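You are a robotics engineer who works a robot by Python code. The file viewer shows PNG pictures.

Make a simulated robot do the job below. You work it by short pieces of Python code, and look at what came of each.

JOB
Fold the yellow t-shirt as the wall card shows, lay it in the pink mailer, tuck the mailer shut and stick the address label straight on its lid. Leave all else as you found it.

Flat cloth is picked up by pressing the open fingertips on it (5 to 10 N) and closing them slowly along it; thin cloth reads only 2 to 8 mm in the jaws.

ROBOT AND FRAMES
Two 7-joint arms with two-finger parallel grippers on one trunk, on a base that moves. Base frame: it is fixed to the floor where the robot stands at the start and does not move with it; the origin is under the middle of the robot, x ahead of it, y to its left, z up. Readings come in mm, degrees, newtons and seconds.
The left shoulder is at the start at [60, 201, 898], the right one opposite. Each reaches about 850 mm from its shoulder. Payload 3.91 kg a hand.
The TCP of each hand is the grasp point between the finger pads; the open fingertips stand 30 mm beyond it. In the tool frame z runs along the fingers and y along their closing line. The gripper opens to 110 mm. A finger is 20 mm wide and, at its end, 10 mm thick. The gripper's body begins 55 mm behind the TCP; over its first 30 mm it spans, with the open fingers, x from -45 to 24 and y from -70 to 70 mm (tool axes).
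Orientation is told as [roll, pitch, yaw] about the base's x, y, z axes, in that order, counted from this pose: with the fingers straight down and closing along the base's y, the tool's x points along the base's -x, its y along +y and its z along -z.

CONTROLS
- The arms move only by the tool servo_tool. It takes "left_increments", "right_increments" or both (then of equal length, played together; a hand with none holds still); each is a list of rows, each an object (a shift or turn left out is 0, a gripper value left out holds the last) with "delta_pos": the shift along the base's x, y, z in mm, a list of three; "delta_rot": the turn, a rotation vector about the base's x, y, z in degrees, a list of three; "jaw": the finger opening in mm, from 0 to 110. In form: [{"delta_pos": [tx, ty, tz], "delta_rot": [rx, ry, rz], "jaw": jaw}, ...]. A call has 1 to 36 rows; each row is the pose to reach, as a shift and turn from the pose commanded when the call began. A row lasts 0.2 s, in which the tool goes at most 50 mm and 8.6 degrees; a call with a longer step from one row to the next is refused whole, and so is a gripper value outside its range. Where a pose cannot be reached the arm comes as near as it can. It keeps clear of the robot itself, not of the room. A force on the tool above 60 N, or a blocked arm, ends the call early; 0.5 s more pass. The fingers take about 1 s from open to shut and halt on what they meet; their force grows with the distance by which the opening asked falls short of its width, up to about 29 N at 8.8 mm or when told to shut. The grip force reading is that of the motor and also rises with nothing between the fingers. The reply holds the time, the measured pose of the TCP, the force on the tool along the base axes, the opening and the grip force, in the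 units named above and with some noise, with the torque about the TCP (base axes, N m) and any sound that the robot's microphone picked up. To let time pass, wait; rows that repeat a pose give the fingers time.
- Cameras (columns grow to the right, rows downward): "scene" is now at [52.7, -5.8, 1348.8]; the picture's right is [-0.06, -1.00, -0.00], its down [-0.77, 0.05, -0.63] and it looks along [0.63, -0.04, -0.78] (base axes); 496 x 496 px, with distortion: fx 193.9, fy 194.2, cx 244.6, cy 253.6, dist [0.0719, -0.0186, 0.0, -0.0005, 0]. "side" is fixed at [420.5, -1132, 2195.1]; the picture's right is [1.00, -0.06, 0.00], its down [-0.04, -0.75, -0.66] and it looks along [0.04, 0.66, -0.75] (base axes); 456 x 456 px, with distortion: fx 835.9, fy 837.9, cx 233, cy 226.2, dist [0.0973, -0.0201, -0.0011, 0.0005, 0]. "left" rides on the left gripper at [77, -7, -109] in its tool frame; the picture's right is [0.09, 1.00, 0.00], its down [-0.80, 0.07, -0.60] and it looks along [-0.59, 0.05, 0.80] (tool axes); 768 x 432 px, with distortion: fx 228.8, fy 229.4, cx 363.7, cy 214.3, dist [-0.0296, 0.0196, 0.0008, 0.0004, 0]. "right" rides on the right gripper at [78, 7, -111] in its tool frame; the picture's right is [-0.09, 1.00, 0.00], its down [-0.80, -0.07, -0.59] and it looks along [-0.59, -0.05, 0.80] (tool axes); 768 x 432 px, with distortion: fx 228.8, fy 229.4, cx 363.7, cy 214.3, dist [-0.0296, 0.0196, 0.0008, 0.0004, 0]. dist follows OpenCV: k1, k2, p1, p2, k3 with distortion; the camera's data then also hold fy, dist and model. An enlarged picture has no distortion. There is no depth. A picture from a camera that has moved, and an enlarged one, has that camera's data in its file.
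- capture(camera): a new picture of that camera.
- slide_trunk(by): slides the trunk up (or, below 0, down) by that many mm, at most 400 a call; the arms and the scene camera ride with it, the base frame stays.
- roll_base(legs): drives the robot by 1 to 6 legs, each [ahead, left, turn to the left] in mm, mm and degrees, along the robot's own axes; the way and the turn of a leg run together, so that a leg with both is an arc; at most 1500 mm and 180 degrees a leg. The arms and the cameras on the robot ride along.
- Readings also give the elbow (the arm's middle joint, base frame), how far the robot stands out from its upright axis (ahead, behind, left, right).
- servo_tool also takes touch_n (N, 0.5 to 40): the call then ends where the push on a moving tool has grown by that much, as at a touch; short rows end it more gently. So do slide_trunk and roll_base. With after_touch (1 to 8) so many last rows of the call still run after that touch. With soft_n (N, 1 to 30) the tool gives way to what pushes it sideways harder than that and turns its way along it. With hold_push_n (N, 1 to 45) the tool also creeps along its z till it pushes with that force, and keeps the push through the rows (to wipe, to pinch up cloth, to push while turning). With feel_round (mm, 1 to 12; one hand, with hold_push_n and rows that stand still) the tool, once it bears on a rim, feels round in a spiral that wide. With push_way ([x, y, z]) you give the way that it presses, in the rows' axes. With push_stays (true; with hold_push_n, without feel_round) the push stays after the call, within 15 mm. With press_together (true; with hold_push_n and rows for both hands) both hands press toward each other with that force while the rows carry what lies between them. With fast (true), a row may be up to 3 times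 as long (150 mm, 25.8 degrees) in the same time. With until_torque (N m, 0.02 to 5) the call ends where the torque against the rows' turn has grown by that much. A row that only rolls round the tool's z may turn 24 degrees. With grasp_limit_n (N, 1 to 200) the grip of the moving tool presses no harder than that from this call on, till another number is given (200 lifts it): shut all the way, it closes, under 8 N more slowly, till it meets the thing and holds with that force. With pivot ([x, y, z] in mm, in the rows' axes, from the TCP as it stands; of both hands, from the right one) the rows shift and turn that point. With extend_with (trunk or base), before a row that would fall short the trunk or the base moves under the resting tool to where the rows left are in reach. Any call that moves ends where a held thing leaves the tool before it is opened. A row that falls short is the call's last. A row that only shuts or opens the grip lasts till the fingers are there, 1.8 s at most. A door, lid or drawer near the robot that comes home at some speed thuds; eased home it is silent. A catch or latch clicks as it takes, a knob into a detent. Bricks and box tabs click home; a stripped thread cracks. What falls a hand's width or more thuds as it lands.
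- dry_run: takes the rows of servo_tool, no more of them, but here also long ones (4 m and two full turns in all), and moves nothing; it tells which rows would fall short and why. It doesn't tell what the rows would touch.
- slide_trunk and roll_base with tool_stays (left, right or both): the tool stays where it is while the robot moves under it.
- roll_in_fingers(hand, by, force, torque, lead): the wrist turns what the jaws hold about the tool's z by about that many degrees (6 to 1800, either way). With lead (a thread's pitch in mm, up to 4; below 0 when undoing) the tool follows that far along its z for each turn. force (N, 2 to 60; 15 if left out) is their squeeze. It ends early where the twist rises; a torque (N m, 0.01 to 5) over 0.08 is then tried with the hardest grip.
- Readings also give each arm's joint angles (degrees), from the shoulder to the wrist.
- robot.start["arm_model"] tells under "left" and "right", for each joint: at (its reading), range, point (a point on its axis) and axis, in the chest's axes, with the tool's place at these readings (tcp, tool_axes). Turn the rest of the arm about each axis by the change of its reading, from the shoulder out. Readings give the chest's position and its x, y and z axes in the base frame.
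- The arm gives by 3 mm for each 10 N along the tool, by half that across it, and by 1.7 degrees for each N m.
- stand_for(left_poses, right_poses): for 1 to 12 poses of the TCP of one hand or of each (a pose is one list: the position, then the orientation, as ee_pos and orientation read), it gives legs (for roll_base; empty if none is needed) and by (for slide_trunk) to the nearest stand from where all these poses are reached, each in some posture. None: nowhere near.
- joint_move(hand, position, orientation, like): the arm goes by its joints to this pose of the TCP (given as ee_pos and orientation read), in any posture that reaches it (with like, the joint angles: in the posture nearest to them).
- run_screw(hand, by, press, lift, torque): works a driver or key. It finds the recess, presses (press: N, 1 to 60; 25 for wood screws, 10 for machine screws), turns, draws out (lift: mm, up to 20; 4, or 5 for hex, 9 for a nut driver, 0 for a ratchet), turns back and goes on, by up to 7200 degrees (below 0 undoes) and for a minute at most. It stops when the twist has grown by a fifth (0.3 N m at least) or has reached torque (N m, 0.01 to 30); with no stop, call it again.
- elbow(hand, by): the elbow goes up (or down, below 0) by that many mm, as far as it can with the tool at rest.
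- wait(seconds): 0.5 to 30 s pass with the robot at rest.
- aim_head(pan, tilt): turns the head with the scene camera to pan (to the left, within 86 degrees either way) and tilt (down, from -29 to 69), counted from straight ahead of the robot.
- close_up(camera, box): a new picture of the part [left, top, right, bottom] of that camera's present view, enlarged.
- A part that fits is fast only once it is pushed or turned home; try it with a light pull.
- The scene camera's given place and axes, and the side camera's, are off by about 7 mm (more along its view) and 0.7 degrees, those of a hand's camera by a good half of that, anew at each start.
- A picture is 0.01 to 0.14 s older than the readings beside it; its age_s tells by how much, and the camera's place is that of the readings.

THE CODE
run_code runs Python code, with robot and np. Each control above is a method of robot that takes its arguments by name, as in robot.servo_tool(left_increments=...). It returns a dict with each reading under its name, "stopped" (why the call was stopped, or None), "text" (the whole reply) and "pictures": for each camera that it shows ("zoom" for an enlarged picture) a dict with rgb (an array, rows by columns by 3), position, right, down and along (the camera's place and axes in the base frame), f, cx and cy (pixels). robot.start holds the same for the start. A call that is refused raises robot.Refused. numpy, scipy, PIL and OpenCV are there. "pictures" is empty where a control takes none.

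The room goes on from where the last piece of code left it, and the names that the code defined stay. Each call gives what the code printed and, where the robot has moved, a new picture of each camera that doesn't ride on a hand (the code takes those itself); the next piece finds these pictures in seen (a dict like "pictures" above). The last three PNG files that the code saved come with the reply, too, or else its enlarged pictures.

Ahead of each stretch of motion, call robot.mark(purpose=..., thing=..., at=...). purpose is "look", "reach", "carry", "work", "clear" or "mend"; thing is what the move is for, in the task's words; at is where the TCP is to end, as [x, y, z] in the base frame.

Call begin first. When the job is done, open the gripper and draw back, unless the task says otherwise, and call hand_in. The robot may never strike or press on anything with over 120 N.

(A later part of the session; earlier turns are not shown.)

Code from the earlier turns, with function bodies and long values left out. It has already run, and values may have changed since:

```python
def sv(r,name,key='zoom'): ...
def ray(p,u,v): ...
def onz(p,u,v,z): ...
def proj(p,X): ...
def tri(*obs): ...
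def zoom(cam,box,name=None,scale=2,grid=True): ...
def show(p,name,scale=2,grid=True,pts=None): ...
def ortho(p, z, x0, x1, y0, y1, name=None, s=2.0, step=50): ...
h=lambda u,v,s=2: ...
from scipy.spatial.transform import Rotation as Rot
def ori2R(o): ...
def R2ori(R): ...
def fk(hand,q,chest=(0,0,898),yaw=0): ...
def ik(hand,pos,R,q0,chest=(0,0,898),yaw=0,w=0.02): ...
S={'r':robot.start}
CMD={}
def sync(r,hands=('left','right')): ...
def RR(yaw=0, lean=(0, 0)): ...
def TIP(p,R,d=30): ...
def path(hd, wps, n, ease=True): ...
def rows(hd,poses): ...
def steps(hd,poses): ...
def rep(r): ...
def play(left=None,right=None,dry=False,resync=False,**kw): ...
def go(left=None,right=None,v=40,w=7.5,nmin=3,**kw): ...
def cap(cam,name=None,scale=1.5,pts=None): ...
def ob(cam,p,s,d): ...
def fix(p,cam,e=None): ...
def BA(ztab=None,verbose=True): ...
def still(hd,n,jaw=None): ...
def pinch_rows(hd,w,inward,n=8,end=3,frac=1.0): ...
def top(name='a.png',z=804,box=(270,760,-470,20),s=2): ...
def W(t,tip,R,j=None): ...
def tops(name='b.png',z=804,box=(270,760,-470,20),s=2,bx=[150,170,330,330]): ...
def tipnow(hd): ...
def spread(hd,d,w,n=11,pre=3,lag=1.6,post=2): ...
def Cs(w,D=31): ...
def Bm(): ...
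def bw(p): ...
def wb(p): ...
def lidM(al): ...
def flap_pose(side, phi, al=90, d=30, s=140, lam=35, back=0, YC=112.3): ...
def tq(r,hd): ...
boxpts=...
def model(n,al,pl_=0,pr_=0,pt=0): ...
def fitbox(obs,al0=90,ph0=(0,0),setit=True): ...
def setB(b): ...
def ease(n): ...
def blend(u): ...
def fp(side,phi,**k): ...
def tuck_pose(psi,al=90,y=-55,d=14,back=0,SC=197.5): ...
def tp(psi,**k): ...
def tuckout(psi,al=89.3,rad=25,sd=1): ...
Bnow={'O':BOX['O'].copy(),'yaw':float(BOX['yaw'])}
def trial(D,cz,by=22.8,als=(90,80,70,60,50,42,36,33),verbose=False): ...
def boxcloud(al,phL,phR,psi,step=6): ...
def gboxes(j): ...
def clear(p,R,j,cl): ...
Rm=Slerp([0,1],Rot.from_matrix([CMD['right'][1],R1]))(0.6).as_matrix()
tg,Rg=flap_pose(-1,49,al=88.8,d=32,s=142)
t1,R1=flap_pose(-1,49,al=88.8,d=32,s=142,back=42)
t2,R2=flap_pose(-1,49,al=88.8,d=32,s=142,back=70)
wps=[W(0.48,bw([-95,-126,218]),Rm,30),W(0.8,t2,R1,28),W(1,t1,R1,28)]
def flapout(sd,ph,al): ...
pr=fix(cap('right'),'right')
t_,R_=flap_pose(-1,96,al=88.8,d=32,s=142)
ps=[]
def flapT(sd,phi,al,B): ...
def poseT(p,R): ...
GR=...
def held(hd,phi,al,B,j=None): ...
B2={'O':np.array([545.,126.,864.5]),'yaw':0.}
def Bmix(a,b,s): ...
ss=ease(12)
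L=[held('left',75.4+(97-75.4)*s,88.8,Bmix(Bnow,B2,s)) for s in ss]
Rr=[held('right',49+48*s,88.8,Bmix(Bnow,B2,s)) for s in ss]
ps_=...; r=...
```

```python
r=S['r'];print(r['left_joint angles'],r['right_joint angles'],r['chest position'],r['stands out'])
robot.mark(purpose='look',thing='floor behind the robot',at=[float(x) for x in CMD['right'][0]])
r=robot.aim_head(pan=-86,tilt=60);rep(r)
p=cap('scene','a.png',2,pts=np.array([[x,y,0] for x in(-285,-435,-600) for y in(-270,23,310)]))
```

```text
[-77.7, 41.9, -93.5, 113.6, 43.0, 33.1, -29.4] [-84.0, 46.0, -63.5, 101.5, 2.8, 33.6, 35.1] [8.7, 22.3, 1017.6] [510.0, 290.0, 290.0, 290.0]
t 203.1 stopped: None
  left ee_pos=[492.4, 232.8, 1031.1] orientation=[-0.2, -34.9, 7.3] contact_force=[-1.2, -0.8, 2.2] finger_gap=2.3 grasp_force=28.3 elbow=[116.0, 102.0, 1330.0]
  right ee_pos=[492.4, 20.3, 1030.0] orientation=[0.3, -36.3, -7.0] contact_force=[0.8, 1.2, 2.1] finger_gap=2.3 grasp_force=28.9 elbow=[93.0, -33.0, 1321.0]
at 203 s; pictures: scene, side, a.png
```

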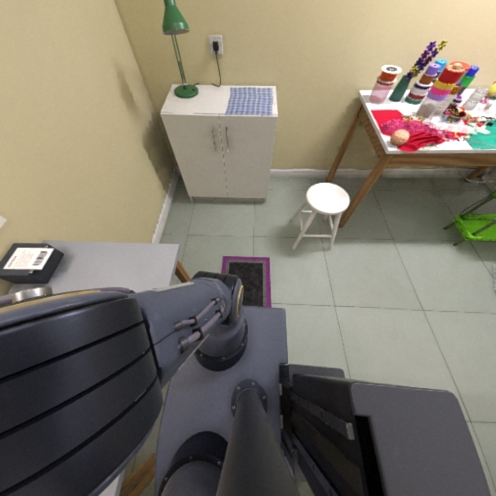

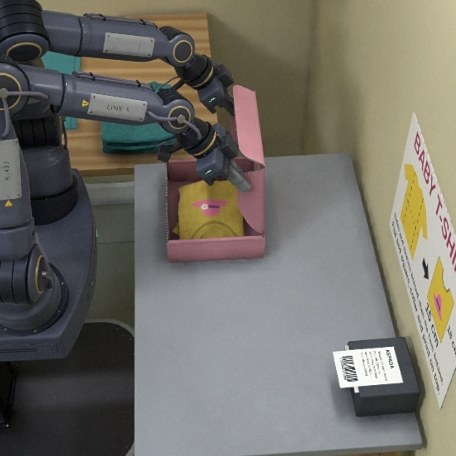

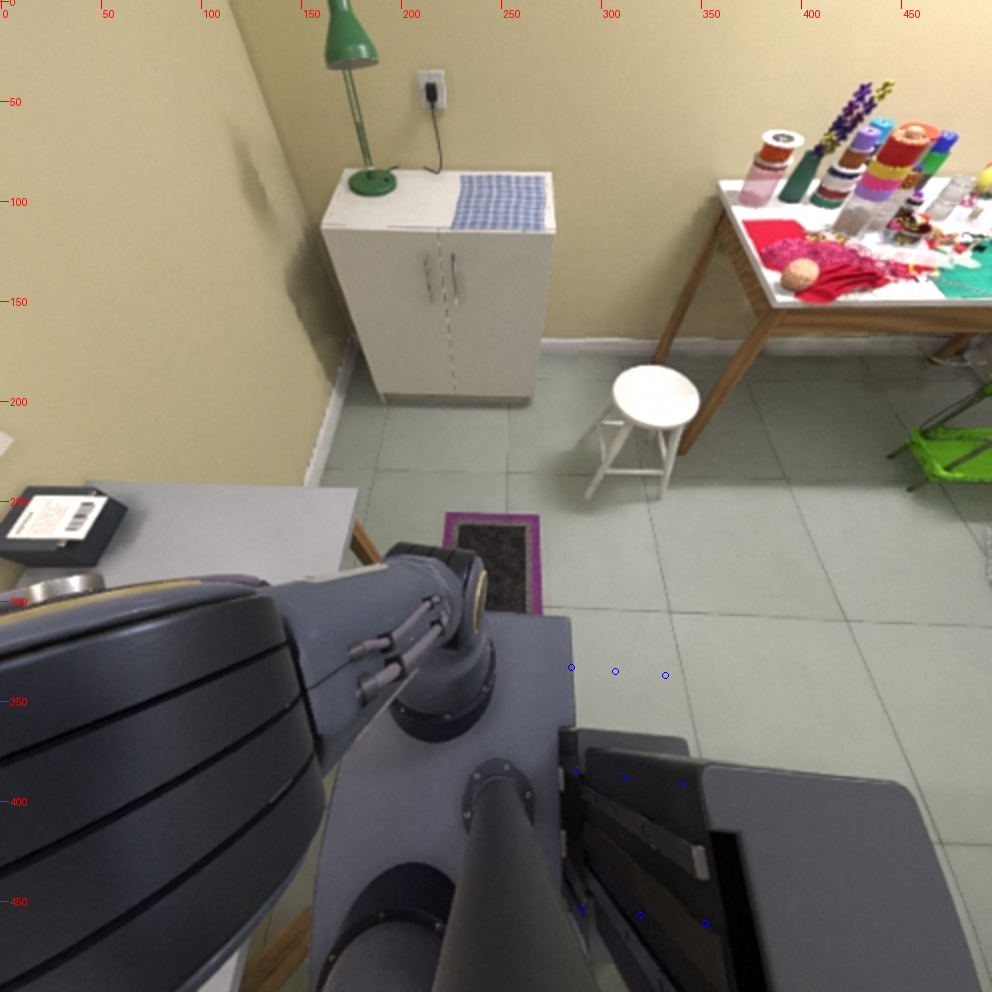

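```python
robot.mark(purpose='work',thing="mailer's lid",at=[float(x) for x in CMD['right'][0]])
r=robot.aim_head(pan=8,tilt=48)
r=robot.roll_base(legs=[[-140,-15,0]],tool_stays='both');S['r']=r;rep(r);tq(r,'left');tq(r,'right')
print(r['left_joint angles'],r['right_joint angles'],r['chest position'],r['robot x, y, heading'])
ps_=fix(zoom('side',[140,70,290,280]),'side');show(ps_,'b.png',2,pts=np.r_[flapout(-1,97,88.8),boxpts()])
```

```text
t 206.1 stopped: None
  left ee_pos=[491.9, 232.9, 1031.0] orientation=[-0.3, -35.0, 7.3] contact_force=[-0.4, -0.6, 2.7] finger_gap=2.3 grasp_force=29.0 elbow=[115.0, 102.0, 1328.0]
  right ee_pos=[492.2, 20.2, 1029.8] orientation=[0.3, -36.4, -6.8] contact_force=[-0.4, 2.7, 1.9] finger_gap=2.3 grasp_force=29.3 elbow=[92.0, -32.0, 1318.0]
  | cut short: leg 1
   torque [0.08, 0.15, -0.1]
   torque [-0.08, -0.16, 0.08]
[-73.7, 42.2, -90.4, 110.7, 43.4, 33.2, -29.3] [-80.5, 46.9, -61.8, 98.6, 3.2, 33.7, 33.8] [-8.4, 20.3, 1017.6] [-8.4, 18.1, -0.2]
at 206 s; pictures: scene, side, b.png
```

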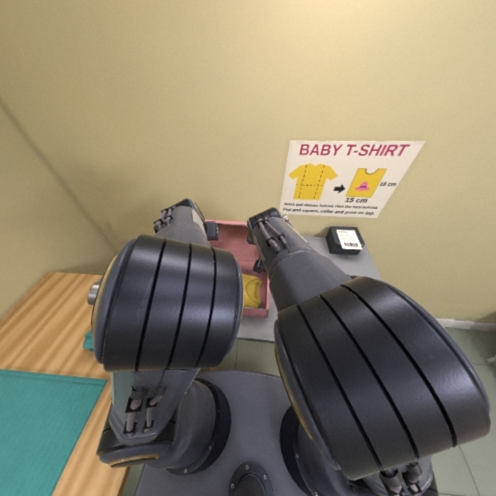

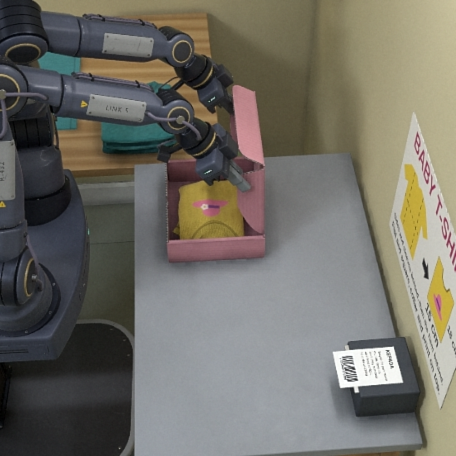

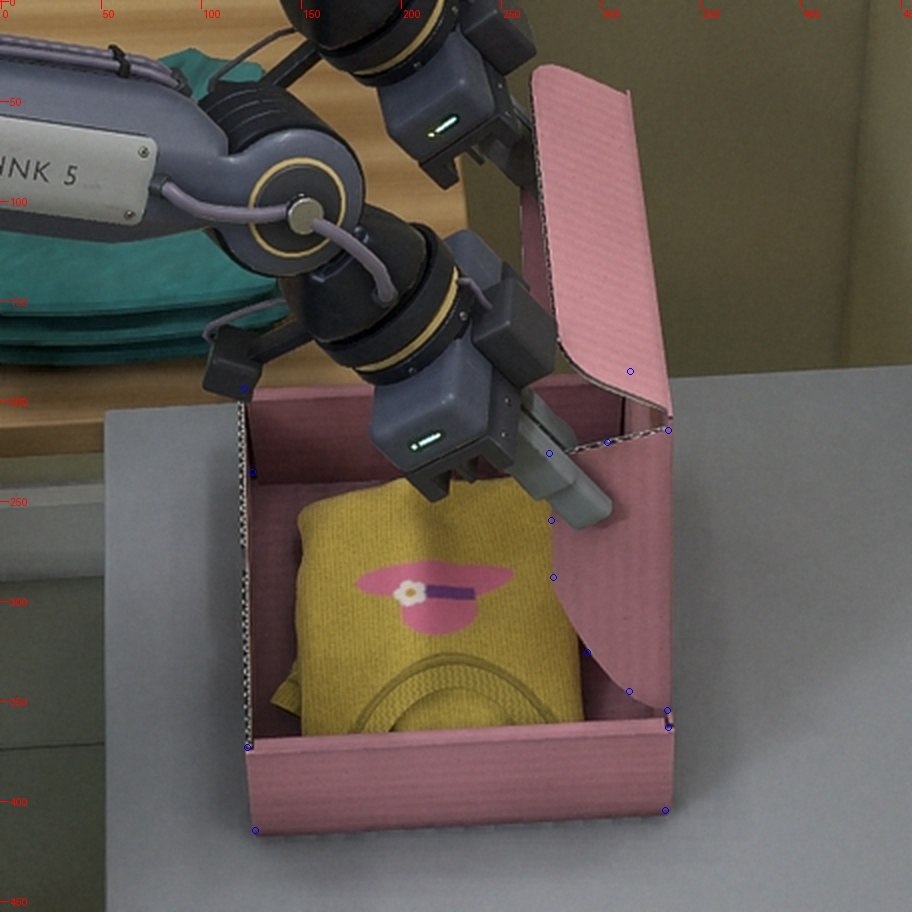

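```python
print(r['text'])
def selfmotion(hd,q,pos,R,ch,n=40,dq=6):
    # follow the null space both ways
    out={}
    for sg in(1,-1):
        qq=np.array(q,float);prev=None;lst=[]
        for i in range(n):
            p0,R0,_=fk(hd,qq,ch);J=np.zeros((6,7))
            for k in range(7):
                q2=qq.copy();q2[k]+=.01;p1,R1,_=fk(hd,q2,ch);J[:3,k]=(p1-p0)/.01;J[3:,k]=Rot.from_matrix(R1@R0.T).as_rotvec()*200/.01
            v=np.linalg.svd(J)[2][-1]
            if prev is None: v=v*sg*np.sign(v[2])
            elif v@prev<0: v=-v
            prev=v;q2,e,ea=ik(hd,pos,R,qq+v*dq,ch,0,w=0.005)
            if e+ea>1 or np.linalg.norm(q2-qq)<1: break
            qq=q2;lst.append((qq.copy(),fk(hd,qq,ch)[2][3]))
        out[sg]=lst
    return out
for hd in('left','right'):
    o=selfmotion(hd,r[hd+'_joint angles'],*CMD[hd],r['chest position'],n=36,dq=8)
    for sg in(1,-1):
        for q,e in o[sg][::3]: print(hd,sg,np.round(q),np.round(e))
```

```text
time: 206.1
left_ee_pos: [491.9, 232.9, 1031.0]
left_orientation: [-0.3, -35.0, 7.3]
left_contact_force: [-0.4, -0.6, 2.7]
left_ft_torque: [0.08, 0.15, -0.1]
left_finger_gap: 2.3
left_grasp_force: 29.0
left_joint angles: [-73.7, 42.2, -90.4, 110.7, 43.4, 33.2, -29.3]
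left_elbow: [115.0, 102.0, 1328.0]
right_ee_pos: [492.2, 20.2, 1029.8]
right_orientation: [0.3, -36.4, -6.8]
right_contact_force: [-0.4, 2.7, 1.9]
right_ft_torque: [-0.08, -0.16, 0.08]
right_finger_gap: 2.3
right_grasp_force: 29.3
right_joint angles: [-80.5, 46.9, -61.8, 98.6, 3.2, 33.7, 33.8]
right_elbow: [92.0, -32.0, 1318.0]
trunk travel left (down, up): [-462.0, 128.0]
robot x, y, heading: [-8.4, 18.1, -0.2]
stands out: [530.0, 290.0, 290.0, 290.0]
chest position: [-8.4, 20.3, 1017.6]
chest axes: [[1.0, -0.0042, -0.0003], [0.0042, 1.0, -0.0004], [0.0003, 0.0004, 1.0]]
head pan, tilt: [8.0, 48.0]
cut short: leg 1
left 1 [-73.  40. -87. 110.  38.  31. -25.] [ 114.  118. 1333.]
left 1 [-72.  33. -81. 110.  22.  27. -11.] [ 108.  157. 1344.]
left 1 [-69.  27. -73. 110.   5.  26.   3.] [ 105.  192. 1350.]
left 1 [-64.  22. -65. 110. -11.  26.  17.] [ 105.  224. 1351.]
left 1 [-56.  17. -53. 110. -25.  28.  29.] [ 106.  255. 1350.]
left 1 [-44.  14. -38. 110. -36.  30.  37.] [ 109.  281. 1345.]
left 1 [-30.  12. -22. 110. -43.  33.  43.] [ 112.  302. 1340.]
left 1 [-15.  11.  -4. 110. -49.  35.  47.] [ 115.  320. 1335.]
left 1 [  0.  12.  13. 110. -54.  38.  51.] [ 118.  336. 1329.]
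left 1 [ 15.  13.  30. 110. -58.  41.  54.] [ 123.  354. 1320.]
left 1 [ 29.  16.  48. 110. -64.  45.  58.] [ 130.  376. 1308.]
left 1 [ 41.  22.  65. 110. -71.  52.  61.] [ 143.  407. 1285.]
left -1 [-73.  45. -92. 110.  49.  35. -33.] [ 121.   87. 1320.]
left -1 [-72.  56. -99. 110.  64.  45. -43.] [ 138.   37. 1287.]
left -1 [ -68.   68. -107.  110.   76.   58.  -49.] [ 165.   -9. 1236.]
left -1 [ -63.   81. -117.  110.   86.   72.  -52.] [ 200.  -38. 1172.]
left -1 [ -56.   92. -127.  110.   95.   86.  -51.] [ 238.  -46. 1104.]
left -1 [ -47.  102. -138.  110.  104.  100.  -49.] [ 274.  -30. 1038.]
right 1 [-79.  45. -59.  98.  -2.  34.  38.] [  98.  -42. 1322.]
right 1 [-73.  40. -48.  98. -18.  35.  51.] [ 114.  -75. 1333.]
right 1 [-65.  35. -36.  98. -32.  38.  61.] [ 134. -108. 1337.]
right 1 [-54.  32. -21.  98. -44.  43.  70.] [ 156. -140. 1337.]
right 1 [-43.  31.  -5.  98. -54.  48.  76.] [ 178. -169. 1331.]
right 1 [-30.  31.  12.  98. -63.  54.  81.] [ 203. -197. 1319.]
right 1 [-18.  34.  29.  98. -71.  61.  85.] [ 230. -223. 1301.]
right 1 [ -7.  39.  46.  98. -79.  70.  87.] [ 262. -247. 1273.]
right 1 [  2.  47.  62.  98. -88.  80.  88.] [ 298. -267. 1232.]
right 1 [  7.  58.  76.  98. -97.  93.  88.] [ 334. -275. 1177.]
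right 1 [   9.   69.   88.   98. -108.  105.   85.] [ 363. -267. 1114.]
right -1 [-81.  49. -65.  98.   9.  34.  30.] [  88.  -19. 1312.]
right -1 [-85.  56. -74.  98.  25.  37.  17.] [  76.   16. 1292.]
right -1 [-87.  64. -82.  98.  42.  42.   5.] [  68.   53. 1262.]
right -1 [-87.  74. -92.  98.  57.  50.  -5.] [  67.   91. 1219.]
right -1 [ -86.   85. -102.   98.   70.   60.  -11.] [  76.  124. 1162.]
right -1 [ -82.   96. -114.   98.   82.   73.  -15.] [  97.  144. 1099.]
right -1 [ -76.  106. -126.   98.   92.   86.  -15.] [ 129.  147. 1037.]
right -1 [ -68.  115. -140.   98.  102.   98.  -14.] [167. 135. 983.]
at 206 s; pictures: none, as the robot has not moved
```

```python
r=robot.elbow(hand='left',by=23);rep(r)
r=robot.elbow(hand='right',by=20);rep(r)
print(r['left_joint angles'],r['right_joint angles'])
```

```text
t 207.0 stopped: None
  left ee_pos=[492.6, 233.0, 1031.1] orientation=[-0.1, -35.0, 7.1] contact_force=[-1.2, -0.1, 3.0] finger_gap=2.3 grasp_force=29.1 elbow=[106.0, 160.0, 1346.0]
  right ee_pos=[492.9, 20.2, 1029.9] orientation=[0.3, -36.4, -6.7] contact_force=[-0.5, 0.7, 3.0] finger_gap=2.3 grasp_force=29.1 elbow=[92.0, -33.0, 1319.0]
t 208.0 stopped: None
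  left ee_pos=[492.8, 233.0, 1031.1] orientation=[-0.2, -35.0, 7.1] contact_force=[0.4, 0.4, 3.4] finger_gap=2.3 grasp_force=29.8 elbow=[106.0, 160.0, 1346.0]
  right ee_pos=[493.0, 20.3, 1030.0] orientation=[0.3, -36.6, -6.7] contact_force=[-0.8, 0.8, 1.7] finger_gap=2.3 grasp_force=28.8 elbow=[116.0, -81.0, 1334.0]
[-72.6, 31.8, -81.4, 110.8, 19.9, 27.3, -10.4] [-72.5, 39.1, -46.6, 98.7, -20.5, 35.1, 52.5]
at 208 s; pictures: scene, side
```

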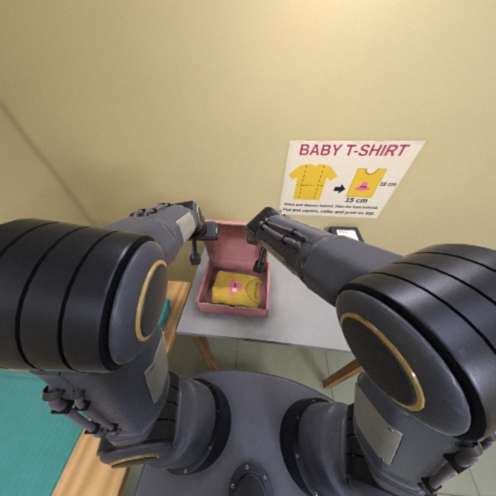

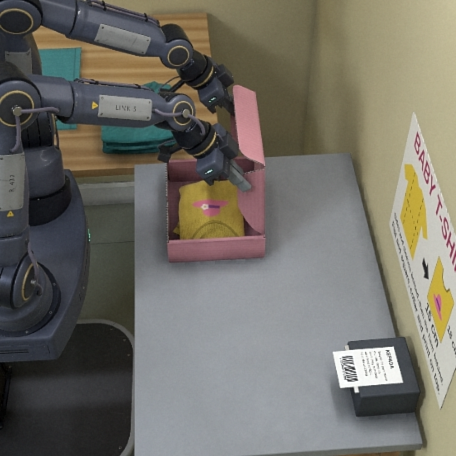

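```python
r=robot.roll_base(legs=[[-126,-15,0]],tool_stays='both');S['r']=r;rep(r);tq(r,'left');tq(r,'right')
print(r['left_joint angles'],r['right_joint angles'],r['chest position'],r['robot x, y, heading'])
ps_=fix(zoom('side',[140,70,290,280]),'side');show(ps_,'b.png',2,pts=np.r_[flapout(-1,97,88.8),boxpts()])
```

```text
t 211.2 stopped: None
  left ee_pos=[491.0, 234.3, 1030.9] orientation=[-0.2, -35.1, 7.3] contact_force=[-0.7, -0.4, 0.4] finger_gap=2.3 grasp_force=29.1 elbow=[88.0, 144.0, 1307.0]
  right ee_pos=[491.6, 21.6, 1029.7] orientation=[0.3, -36.5, -6.5] contact_force=[0.8, 0.7, 3.2] finger_gap=2.3 grasp_force=28.7 elbow=[89.0, -73.0, 1286.0]
   torque [0.05, -0.24, -0.12]
   torque [-0.07, 0.16, 0.03]
[-43.9, 42.3, -62.1, 84.2, 25.8, 35.3, -12.8] [-51.5, 51.6, -36.2, 70.6, -13.9, 42.2, 40.8] [-133.6, 6.2, 1017.8] [-135.2, 7.3, -0.1]
at 211 s; pictures: scene, side, b.png
```

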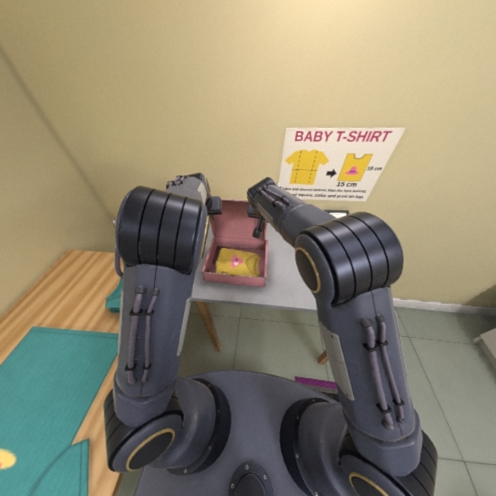

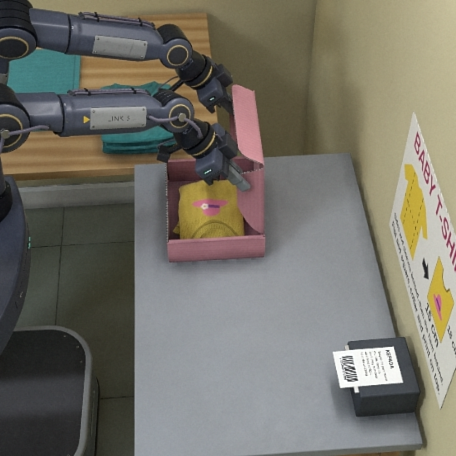

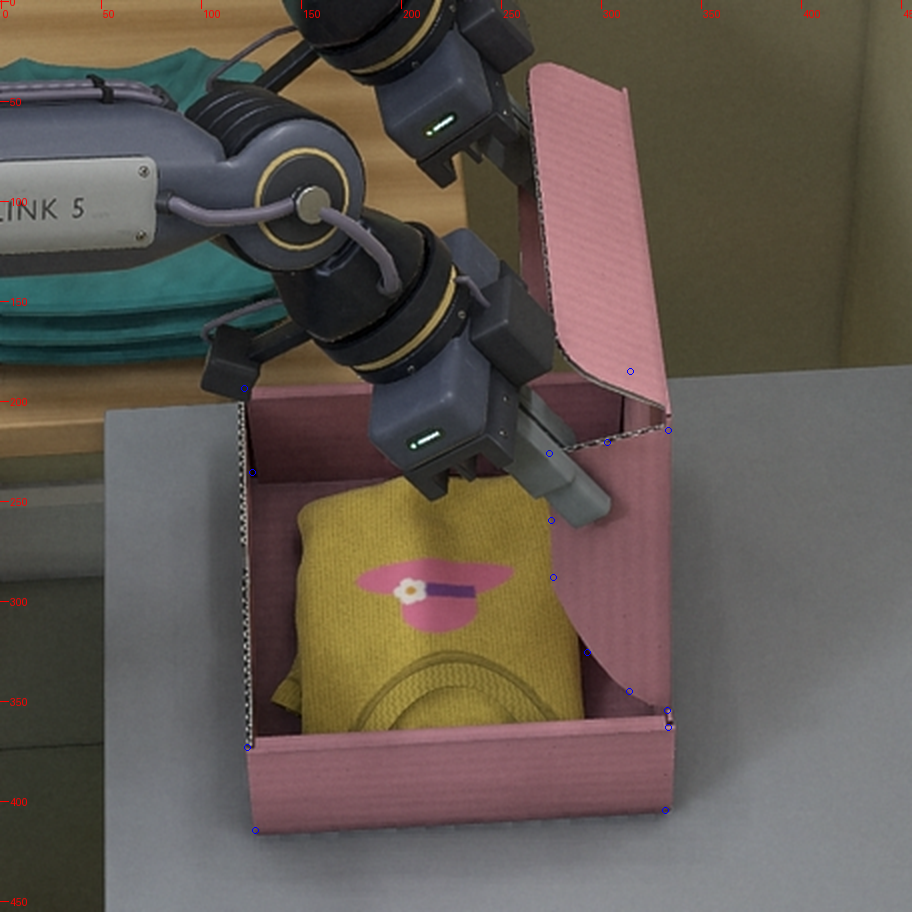

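```python
sh=np.array([-1.1,1.3,0]);B2['O']=B2['O']+sh;setB(B2)
for hd in CMD: CMD[hd][0]=CMD[hd][0]+sh
als=88.8+(33-88.8)*np.array(ease(16))
L=[held('left',97,a,B2) for a in als];Rr=[held('right',97,a,B2) for a in als]
rr=play(L,Rr,dry=True)
tab={'table':np.array([[x,y,801] for x in np.arange(272,500,10) for y in np.arange(-80,290,10)]),'wood':np.array([[x,y,792] for x in np.arange(0,460,15) for y in np.arange(290,420,15)])}
for a in (50,42,36,33,30):
    c={'rim':boxcloud(a,97,97,55)['rim'],**tab}
    for hd in('left','right'):
        p,R,_=held(hd,97,a,B2);print(a,hd,clear(p,R,2.3,c))
for hd,ps in(('left',L),('right',Rr)):
    q=np.array(r[hd+'_joint angles'])
    for p,R,_ in ps:
        q,e,ea=ik(hd,p,R,q,r['chest position'],0);print(hd,np.round(q),round(e+ea,1),np.round(fk(hd,q,r['chest position'])[2][3]))
```

```text
left max step 12.9 mm 4.3 deg
right max step 12.9 mm 4.3 deg
every row is in reach
50 left {'f+': '77 rim', 'f-': '78 rim', 'body': '86 rim', 'cam': '62 rim', 'wrist': '123 rim'}
50 right {'f+': '79 rim', 'f-': '78 rim', 'body': '86 rim', 'cam': '61 rim', 'wrist': '122 rim'}
42 left {'f+': '59 rim', 'f-': '61 rim', 'body': '58 rim', 'cam': '53 table', 'wrist': '105 rim'}
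42 right {'f+': '62 rim', 'f-': '61 rim', 'body': '58 rim', 'cam': '52 table', 'wrist': '104 rim'}
36 left {'f+': '46 rim', 'f-': '48 rim', 'body': '38 rim', 'cam': '25 table', 'wrist': '83 table'}
36 right {'f+': '49 rim', 'f-': '47 rim', 'body': '38 rim', 'cam': '25 table', 'wrist': '81 table'}
33 left {'f+': '37 rim', 'f-': '39 rim', 'body': '29 rim', 'cam': '12 table', 'wrist': '69 table'}
33 right {'f+': '39 rim', 'f-': '37 rim', 'body': '29 rim', 'cam': '10 table', 'wrist': '67 table'}
30 left {'f+': '27 rim', 'f-': '28 rim', 'body': '23 rim', 'cam': '0 table', 'wrist': '55 table'}
30 right {'f+': '28 rim', 'f-': '27 rim', 'body': '23 rim', 'cam': '0 table', 'wrist': '53 table'}
left [-45.  41. -61.  88.  27.  30. -14.] 0.0 [  83.  148. 1311.]
left [-46.  39. -61.  92.  27.  25. -15.] 0.0 [  73.  153. 1317.]
left [-47.  37. -59.  97.  28.  18. -17.] 0.0 [  64.  162. 1323.]
left [-47.  34. -57. 102.  28.  10. -19.] 0.0 [  55.  176. 1329.]
left [-44.  31. -52. 107.  27.   2. -20.] 0.0 [  48.  195. 1333.]
left [-40.  27. -45. 112.  24.  -8. -19.] 0.0 [  45.  218. 1334.]
left [-34.  26. -38. 117.  18. -18. -15.] 0.0 [  47.  234. 1332.]
left [-30.  26. -34. 121.  12. -27. -10.] 0.0 [  53.  242. 1329.]
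left [-27.  28. -32. 125.   8. -37.  -6.] 0.0 [  65.  243. 1324.]
left [-24.  31. -30. 128.   5. -47.  -3.] 0.0 [  82.  241. 1316.]
left [-22.  35. -29. 130.   3. -57.   0.] 0.0 [ 103.  236. 1304.]
left [-20.  39. -28. 132.   2. -67.   2.] 0.0 [ 125.  231. 1290.]
left [-18.  43. -28. 132.   1. -76.   4.] 0.0 [ 146.  226. 1273.]
left [-16.  48. -27. 132.   1. -83.   5.] 0.0 [ 166.  222. 1255.]
left [-14.  52. -26. 132.   1. -89.   6.] 0.0 [ 182.  219. 1238.]
left [-13.  55. -26. 131.   1. -94.   7.] 0.0 [ 194.  217. 1223.]
right [-54.  51. -38.  74. -15.  39.  44.] 0.0 [  81.  -67. 1289.]
right [-57.  51. -41.  79. -16.  34.  47.] 0.0 [  69.  -60. 1293.]
right [-61.  52. -45.  83. -18.  29.  50.] 0.0 [  54.  -50. 1295.]
right [-65.  53. -50.  88. -19.  23.  54.] 0.0 [  38.  -34. 1293.]
right [-70.  56. -55.  93. -19.  16.  59.] 0.0 [  20.  -12. 1287.]
right [-75.  60. -61.  98. -17.   9.  63.] 0.0 [   0.   15. 1273.]
right [-80.  66. -66. 102. -15.   3.  66.] 0.0 [ -19.   45. 1250.]
right [-83.  73. -70. 106. -11.  -3.  69.] 0.0 [ -38.   74. 1220.]
right [-87.  81. -73. 109.  -6.  -9.  72.] 0.0 [ -54.   99. 1183.]
right [-89.  88. -75. 112.  -0. -12.  75.] 0.0 [ -69.  119. 1142.]
right [-91.  96. -76. 113.   5. -15.  78.] 0.0 [ -83.  133. 1099.]
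right [-94. 104. -77. 115.  11. -16.  80.] 0.0 [ -95.  140. 1055.]
right [-96. 111. -77. 115.  16. -16.  82.] 0.0 [-105.  142. 1013.]
right [-97. 116. -76. 115.  26. -16.  79.] 0.0 [-113.  139.  982.]
right [-97. 116. -72. 114.  45. -19.  61.] 0.0 [-113.  139.  982.]
right [-97. 116. -70. 114.  56. -22.  51.] 0.0 [-111.  139.  982.]
at 211 s; pictures: scene, side
```

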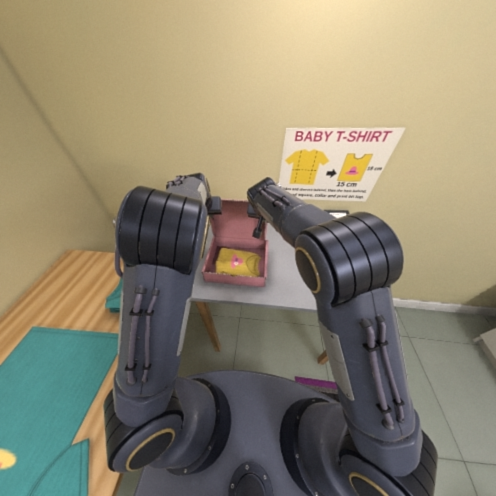

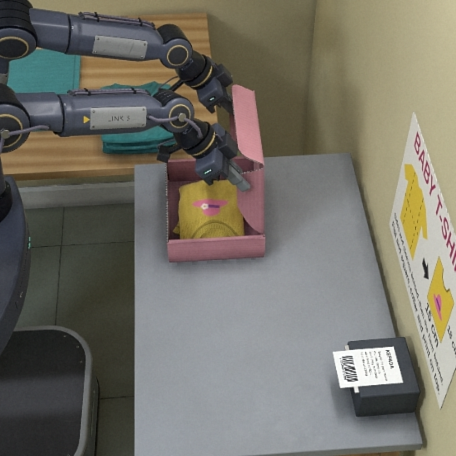

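```python
robot.mark(purpose='work',thing="mailer's lid and side flaps",at=[float(x) for x in held('right',97,35,B2)[0]])
als=88.8+(56-88.8)*np.array(ease(14))
L=[held('left',97,a,B2) for a in als];Rr=[held('right',97,a,B2) for a in als]
r=play(L,Rr);tq(r,'left');tq(r,'right');print(r['left_joint angles'],r['right_joint angles'],r['chest position'])
ps_=fix(zoom('side',[140,90,290,280]),'side');show(ps_,'b.png',2,pts=np.r_[flapout(-1,97,56),boxpts()])
pl=fix(cap('left'),'left');show(pl,'a.png',1.3);pr=fix(cap('right'),'right');show(pr,'c.png',1.3)
```

```text
!! off left 3.0
t 215.0 stopped: None
  left ee_pos=[410.2, 235.1, 976.9] orientation=[-9.8, -67.5, 14.8] contact_force=[-0.2, -0.2, 2.2] finger_gap=2.3 grasp_force=28.8 elbow=[63.0, 253.0, 1323.0]
  right ee_pos=[409.7, 22.0, 975.2] orientation=[9.8, -68.8, -14.2] contact_force=[-0.1, 1.7, 0.2] finger_gap=2.3 grasp_force=28.8 elbow=[-60.0, 103.0, 1175.0]
  | left joints allow a turn about the tool's z of: [60.0, -320.0]
  | right joints allow a turn about the tool's z of: [200.0, -40.0]
   torque [0.14, -0.44, 0.02]
   torque [-0.11, 0.49, -0.2]
[-23.7, 26.5, -27.9, 125.8, 8.7, -38.9, -9.2] [-87.3, 82.4, -74.0, 110.0, -7.7, -10.2, 75.3] [-134.2, 6.7, 1017.9]
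at 215 s; pictures: scene, side, b.png, a.png, c.png
```

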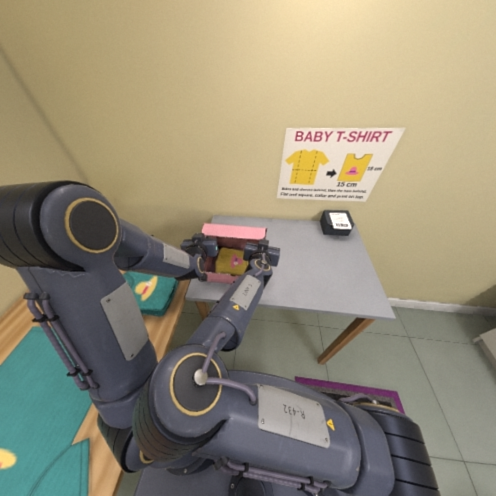

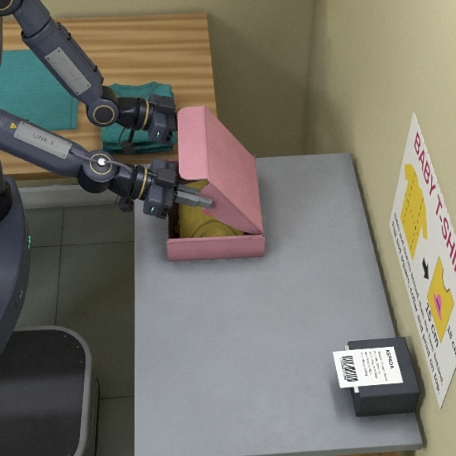

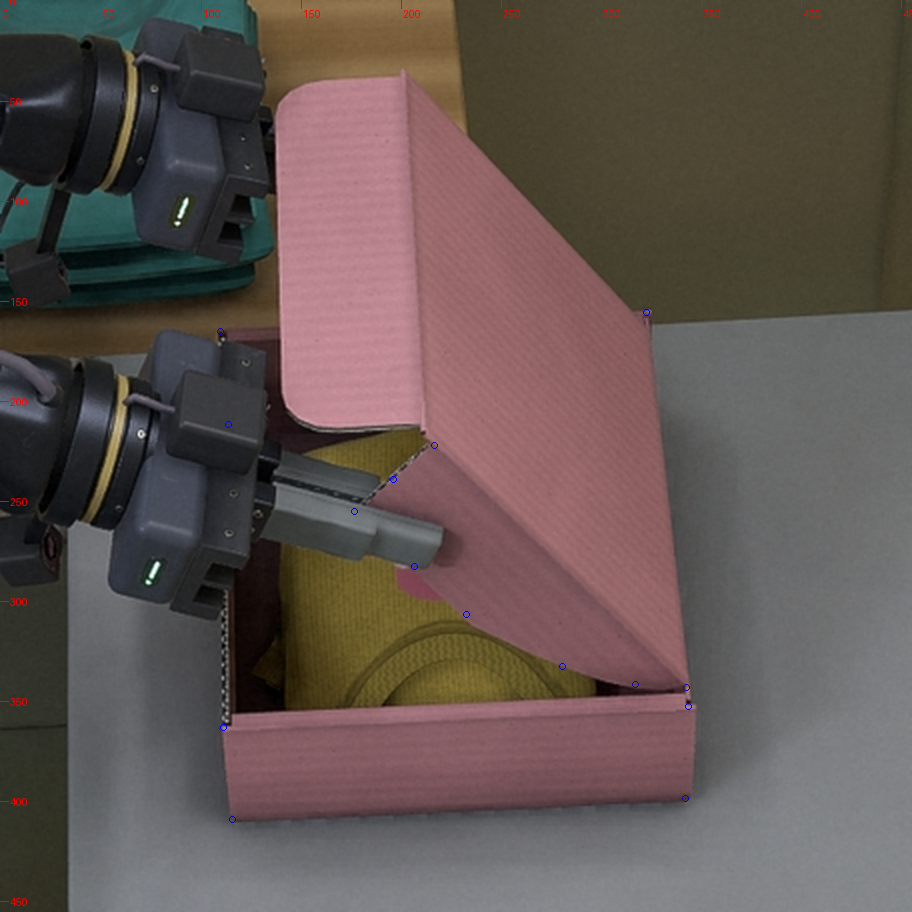

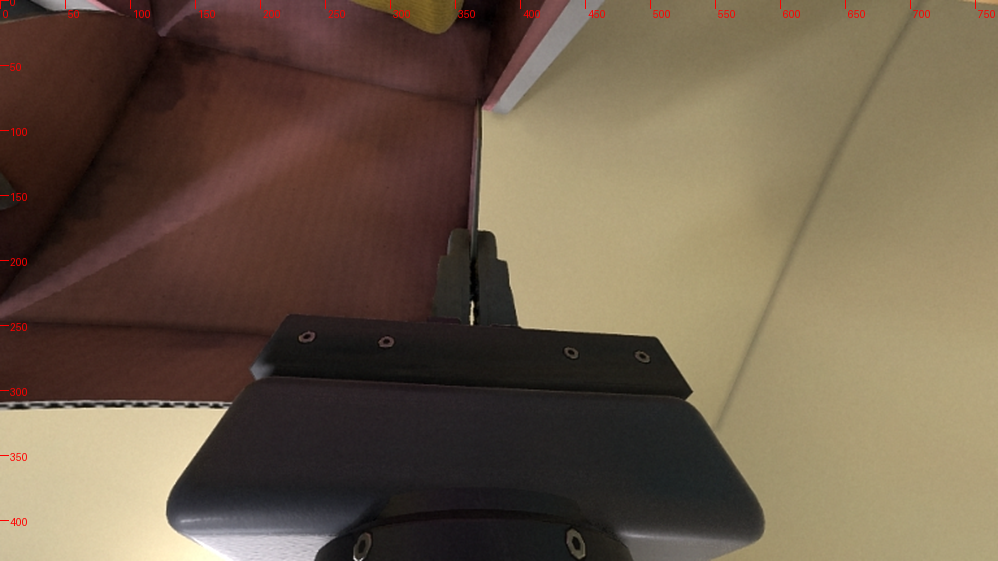

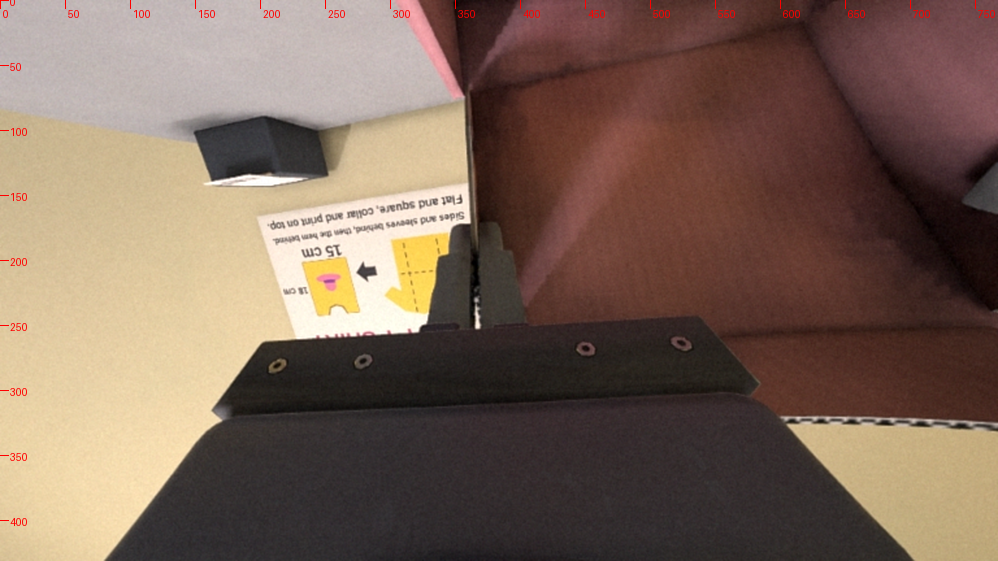

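```python
hd='right';o=selfmotion(hd,r[hd+'_joint angles'],*CMD[hd],r['chest position'],n=60,dq=8)
for sg in(1,-1):
    for q,e in o[sg][::3]:
        qq=q.copy();worst=0
        for a in np.arange(54,33,-3):
            p,R,_=held(hd,97,a,B2);qq,e1,e2=ik(hd,p,R,qq,r['chest position'],0);worst=max(worst,e1+e2)
        print(sg,np.round(q),np.round(e),'->',np.round(qq),np.round(fk(hd,qq,r['chest position'])[2][3]),round(worst,1))
als=56+(35-56)*np.array(ease(10))
L=[held('left',97,a,B2) for a in als];Rr=[held('right',97,a,B2) for a in als]
rr=play(L,Rr,dry=True)
```

```text
1 [-87.  81. -73. 110.  -2.  -9.  70.] [ -56.  102. 1180.] -> [-97. 116. -73. 114.  40. -18.  65.] [-113.  140.  982.] 0.0
1 [-86.  79. -71. 110.  13. -10.  52.] [ -51.   94. 1193.] -> [-97. 115. -73. 114.  43. -19.  62.] [-111.  141.  990.] 0.0
1 [-85.  76. -68. 110.  29. -11.  34.] [ -45.   84. 1207.] -> [-92. 104. -65. 114.  55. -29.  41.] [ -88.  141. 1055.] 0.0
1 [-83.  72. -64. 110.  44. -14.  16.] [ -36.   70. 1225.] -> [-86.  92. -56. 115.  58. -41.  27.] [ -50.  126. 1122.] 0.0
1 [-79.  66. -57. 110.  55. -19.  -1.] [ -18.   44. 1251.] -> [-79.  83. -48. 115.  58. -51.  18.] [ -11.  102. 1168.] 0.0
1 [-72.  58. -46. 110.  61. -29. -15.] [  12.    1. 1280.] -> [-71.  76. -39. 115.  56. -60.  11.] [  29.   70. 1200.] 0.0
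1 [-62.  51. -32. 110.  62. -39. -25.] [  49.  -48. 1297.] -> [-62.  70. -29. 115.  52. -70.   3.] [  73.   31. 1222.] 0.0
1 [-50.  47. -16. 110.  61. -49. -32.] [  85.  -95. 1299.] -> [-51.  66. -16. 115.  48. -79.  -5.] [ 118.  -15. 1230.] 0.0
1 [-37.  46.   1. 110.  58. -58. -39.] [ 120. -138. 1289.] -> [-39.  64.  -3. 115.  42. -87. -13.] [ 160.  -63. 1223.] 0.0
1 [-24.  48.  18. 110.  55. -66. -45.] [ 153. -178. 1267.] -> [-28.  65.  10. 115.  35. -94. -22.] [ 196. -111. 1202.] 0.0
1 [-12.  52.  34. 110.  50. -75. -53.] [ 186. -215. 1232.] -> [ -16.   68.   22.  115.   28. -101.  -32.] [ 225. -156. 1169.] 0.0
1 [ -1.  59.  48. 110.  44. -84. -61.] [ 216. -247. 1182.] -> [  -6.   73.   33.  115.   19. -105.  -43.] [ 245. -196. 1125.] 0.0
1 [  7.  70.  61. 110.  36. -93. -71.] [ 239. -269. 1118.] -> [   3.   79.   43.  115.    9. -108.  -55.] [ 257. -229. 1072.] 0.0
1 [  12.   81.   73.  110.   26. -100.  -83.] [ 252. -275. 1045.] -> [  10.   88.   53.  115.   -2. -109.  -68.] [ 257. -254. 1010.] 0.0
1 [  14.   93.   83.  110.   15. -105.  -96.] [ 252. -265.  972.] -> [  17.   98.   61.  115.  -14. -107.  -81.] [ 245. -269.  941.] 0.0
1 [  15.  106.   93.  110.    3. -107. -109.] [ 240. -241.  905.] -> [  22.  110.   69.  115.  -25. -102.  -95.] [ 219. -268.  870.] 0.0
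1 [  13.  116.  101.  110.   -7. -106. -121.] [ 221. -209.  855.] -> [  25.  116.   73.  115.  -30.  -99. -101.] [ 201. -262.  836.] 0.0
-1 [-87.  83. -75. 110. -13. -10.  81.] [ -59.  107. 1171.] -> [-97. 116. -73. 114.  40. -18.  65.] [-113.  140.  982.] 0.0
-1 [-88.  86. -77. 110. -28. -11.  99.] [ -63.  115. 1155.] -> [-97. 116. -73. 114.  40. -18.  65.] [-113.  140.  982.] 0.0
-1 [-89.  90. -80. 110. -43. -13. 117.] [ -68.  124. 1132.] -> [-97. 116. -73. 114.  40. -18.  65.] [-113.  140.  982.] 0.0
-1 [-90.  97. -86. 110. -55. -19. 135.] [ -73.  135. 1093.] -> [-97. 116. -73. 114.  40. -18.  65.] [-113.  140.  982.] 0.0
-1 [-90. 108. -95. 110. -62. -29. 150.] [ -73.  143. 1030.] -> [-97. 116. -73. 114.  40. -18.  65.] [-113.  140.  982.] 0.0
left max step 7.7 mm 2.6 deg
right max step 7.7 mm 2.6 deg
every row is in reach
at 215 s; pictures: scene, side
```

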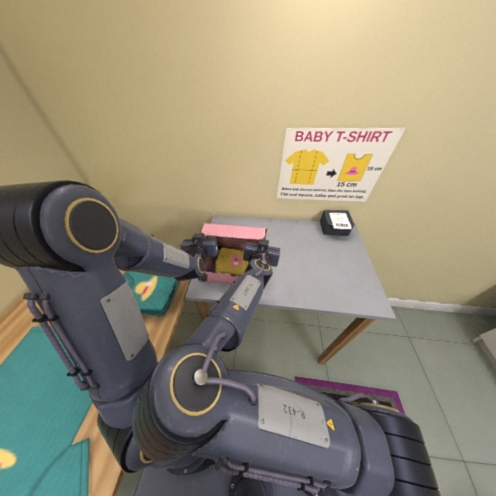

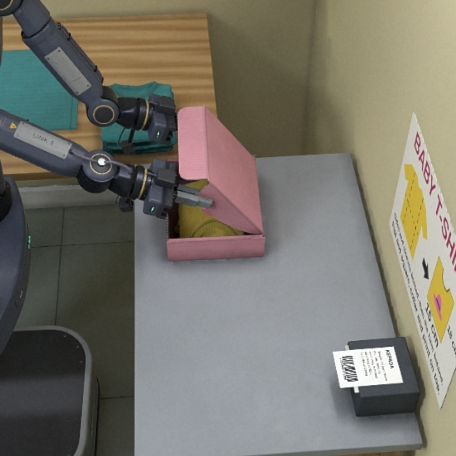

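```python
r=robot.elbow(hand='right',by=128);S['r']=r;rep(r);tq(r,'left');tq(r,'right');print(r['left_joint angles'],r['right_joint angles'],r['chest position'])
z=zoom('left',[320,20,440,120],'a.png',1.2);z=zoom('right',[300,20,420,120],'c.png',1.2)
rr=play(L,Rr,dry=True)
```

```text
t 217.4 stopped: None
  left ee_pos=[410.4, 234.6, 977.0] orientation=[-9.7, -67.1, 14.5] contact_force=[0.4, -0.9, 3.8] finger_gap=2.3 grasp_force=29.4 elbow=[62.0, 257.0, 1323.0]
  right ee_pos=[410.3, 21.2, 976.0] orientation=[10.0, -69.6, -14.4] contact_force=[0.4, 2.1, -0.1] finger_gap=2.3 grasp_force=29.0 elbow=[50.0, -52.0, 1297.0]
   torque [0.12, 0.14, -0.08]
   torque [-0.2, -0.37, -0.15]
[-22.6, 26.1, -26.6, 125.7, 9.2, -38.3, -10.3] [-61.4, 51.1, -30.5, 110.2, 60.2, -40.7, -24.2] [-134.0, 6.6, 1018.2]
left max step 7.7 mm 2.6 deg
right max step 7.7 mm 2.6 deg
every row is in reach
at 217 s; pictures: scene, side, a.png, c.png
```

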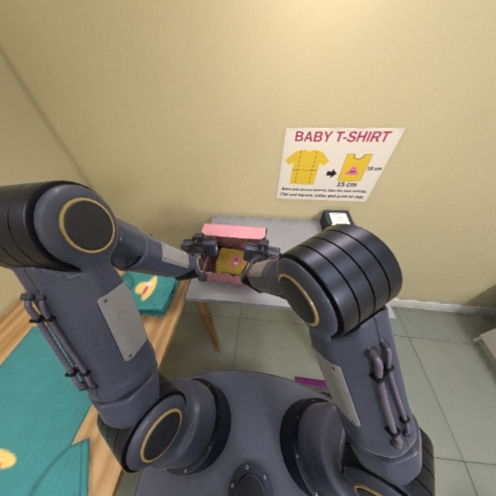

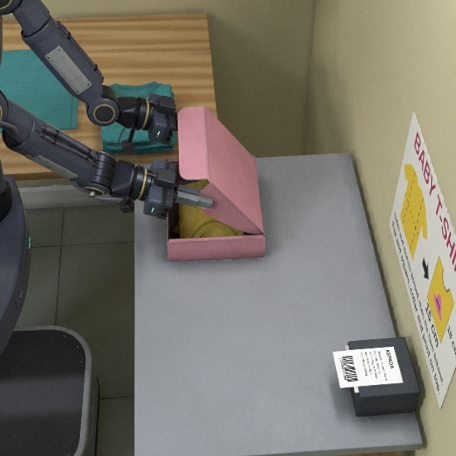

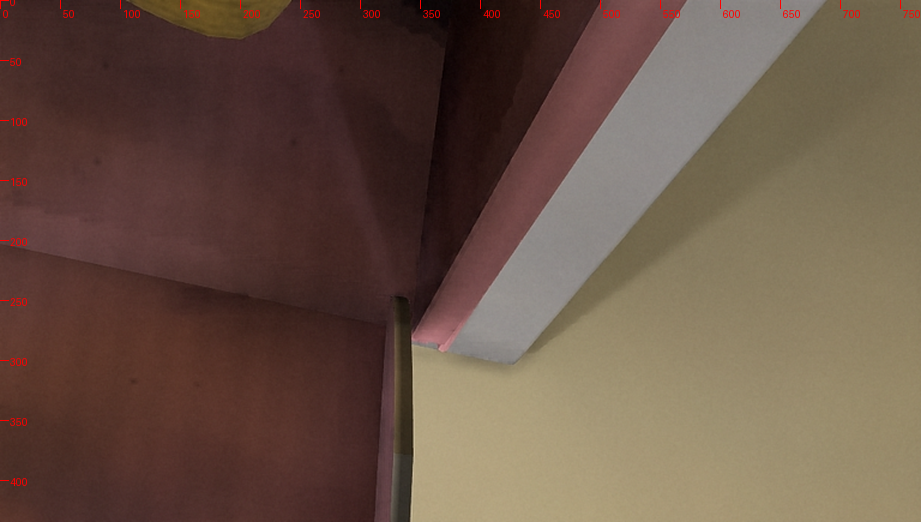

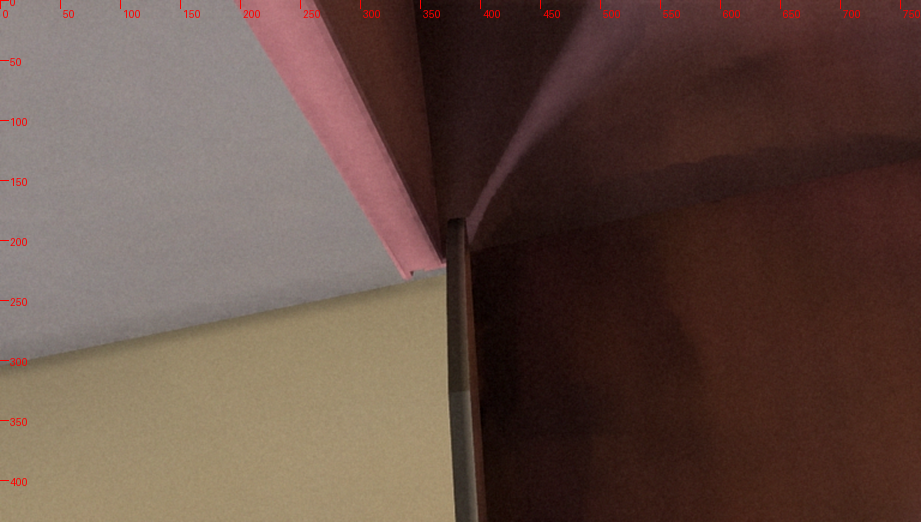

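```python
als=56+(34-56)*np.array(ease(10))
L=[held('left',97,a,B2) for a in als];Rr=[held('right',97,a,B2) for a in als]
r=play(L,Rr);tq(r,'left');tq(r,'right');print(r['left_joint angles'],r['right_joint angles'],r['chest position'])
ps_=fix(zoom('side',[140,110,290,280]),'side');show(ps_,'b.png',2,pts=np.r_[flapout(-1,97,34),boxpts()])
pl=fix(cap('left'),'left');show(pl,'a.png',1.3);pr=fix(cap('right'),'right');show(pr,'c.png',1.3)
```

```text
t 219.7 stopped: None
  left ee_pos=[378.1, 234.7, 918.7] orientation=[-88.0, -84.1, 91.8] contact_force=[0.0, -1.7, 0.9] finger_gap=2.3 grasp_force=29.0 elbow=[185.0, 237.0, 1232.0]
  right ee_pos=[377.7, 21.3, 917.4] orientation=[103.0, -84.8, -106.3] contact_force=[0.7, 3.2, 0.4] finger_gap=2.3 grasp_force=29.1 elbow=[79.0, 34.0, 1212.0]
  | left joints allow a turn about the tool's z of: [80.0, -290.0]
  | right joints allow a turn about the tool's z of: [270.0, -120.0]
   torque [0.16, 0.05, 0.06]
   torque [-0.14, 0.12, -0.3]
[-9.7, 51.4, -22.2, 131.9, -0.5, -92.6, 3.0] [-61.3, 72.2, -27.3, 114.5, 51.5, -74.1, 4.3] [-133.5, 6.7, 1018.1]
at 220 s; pictures: scene, side, b.png, a.png, c.png
```

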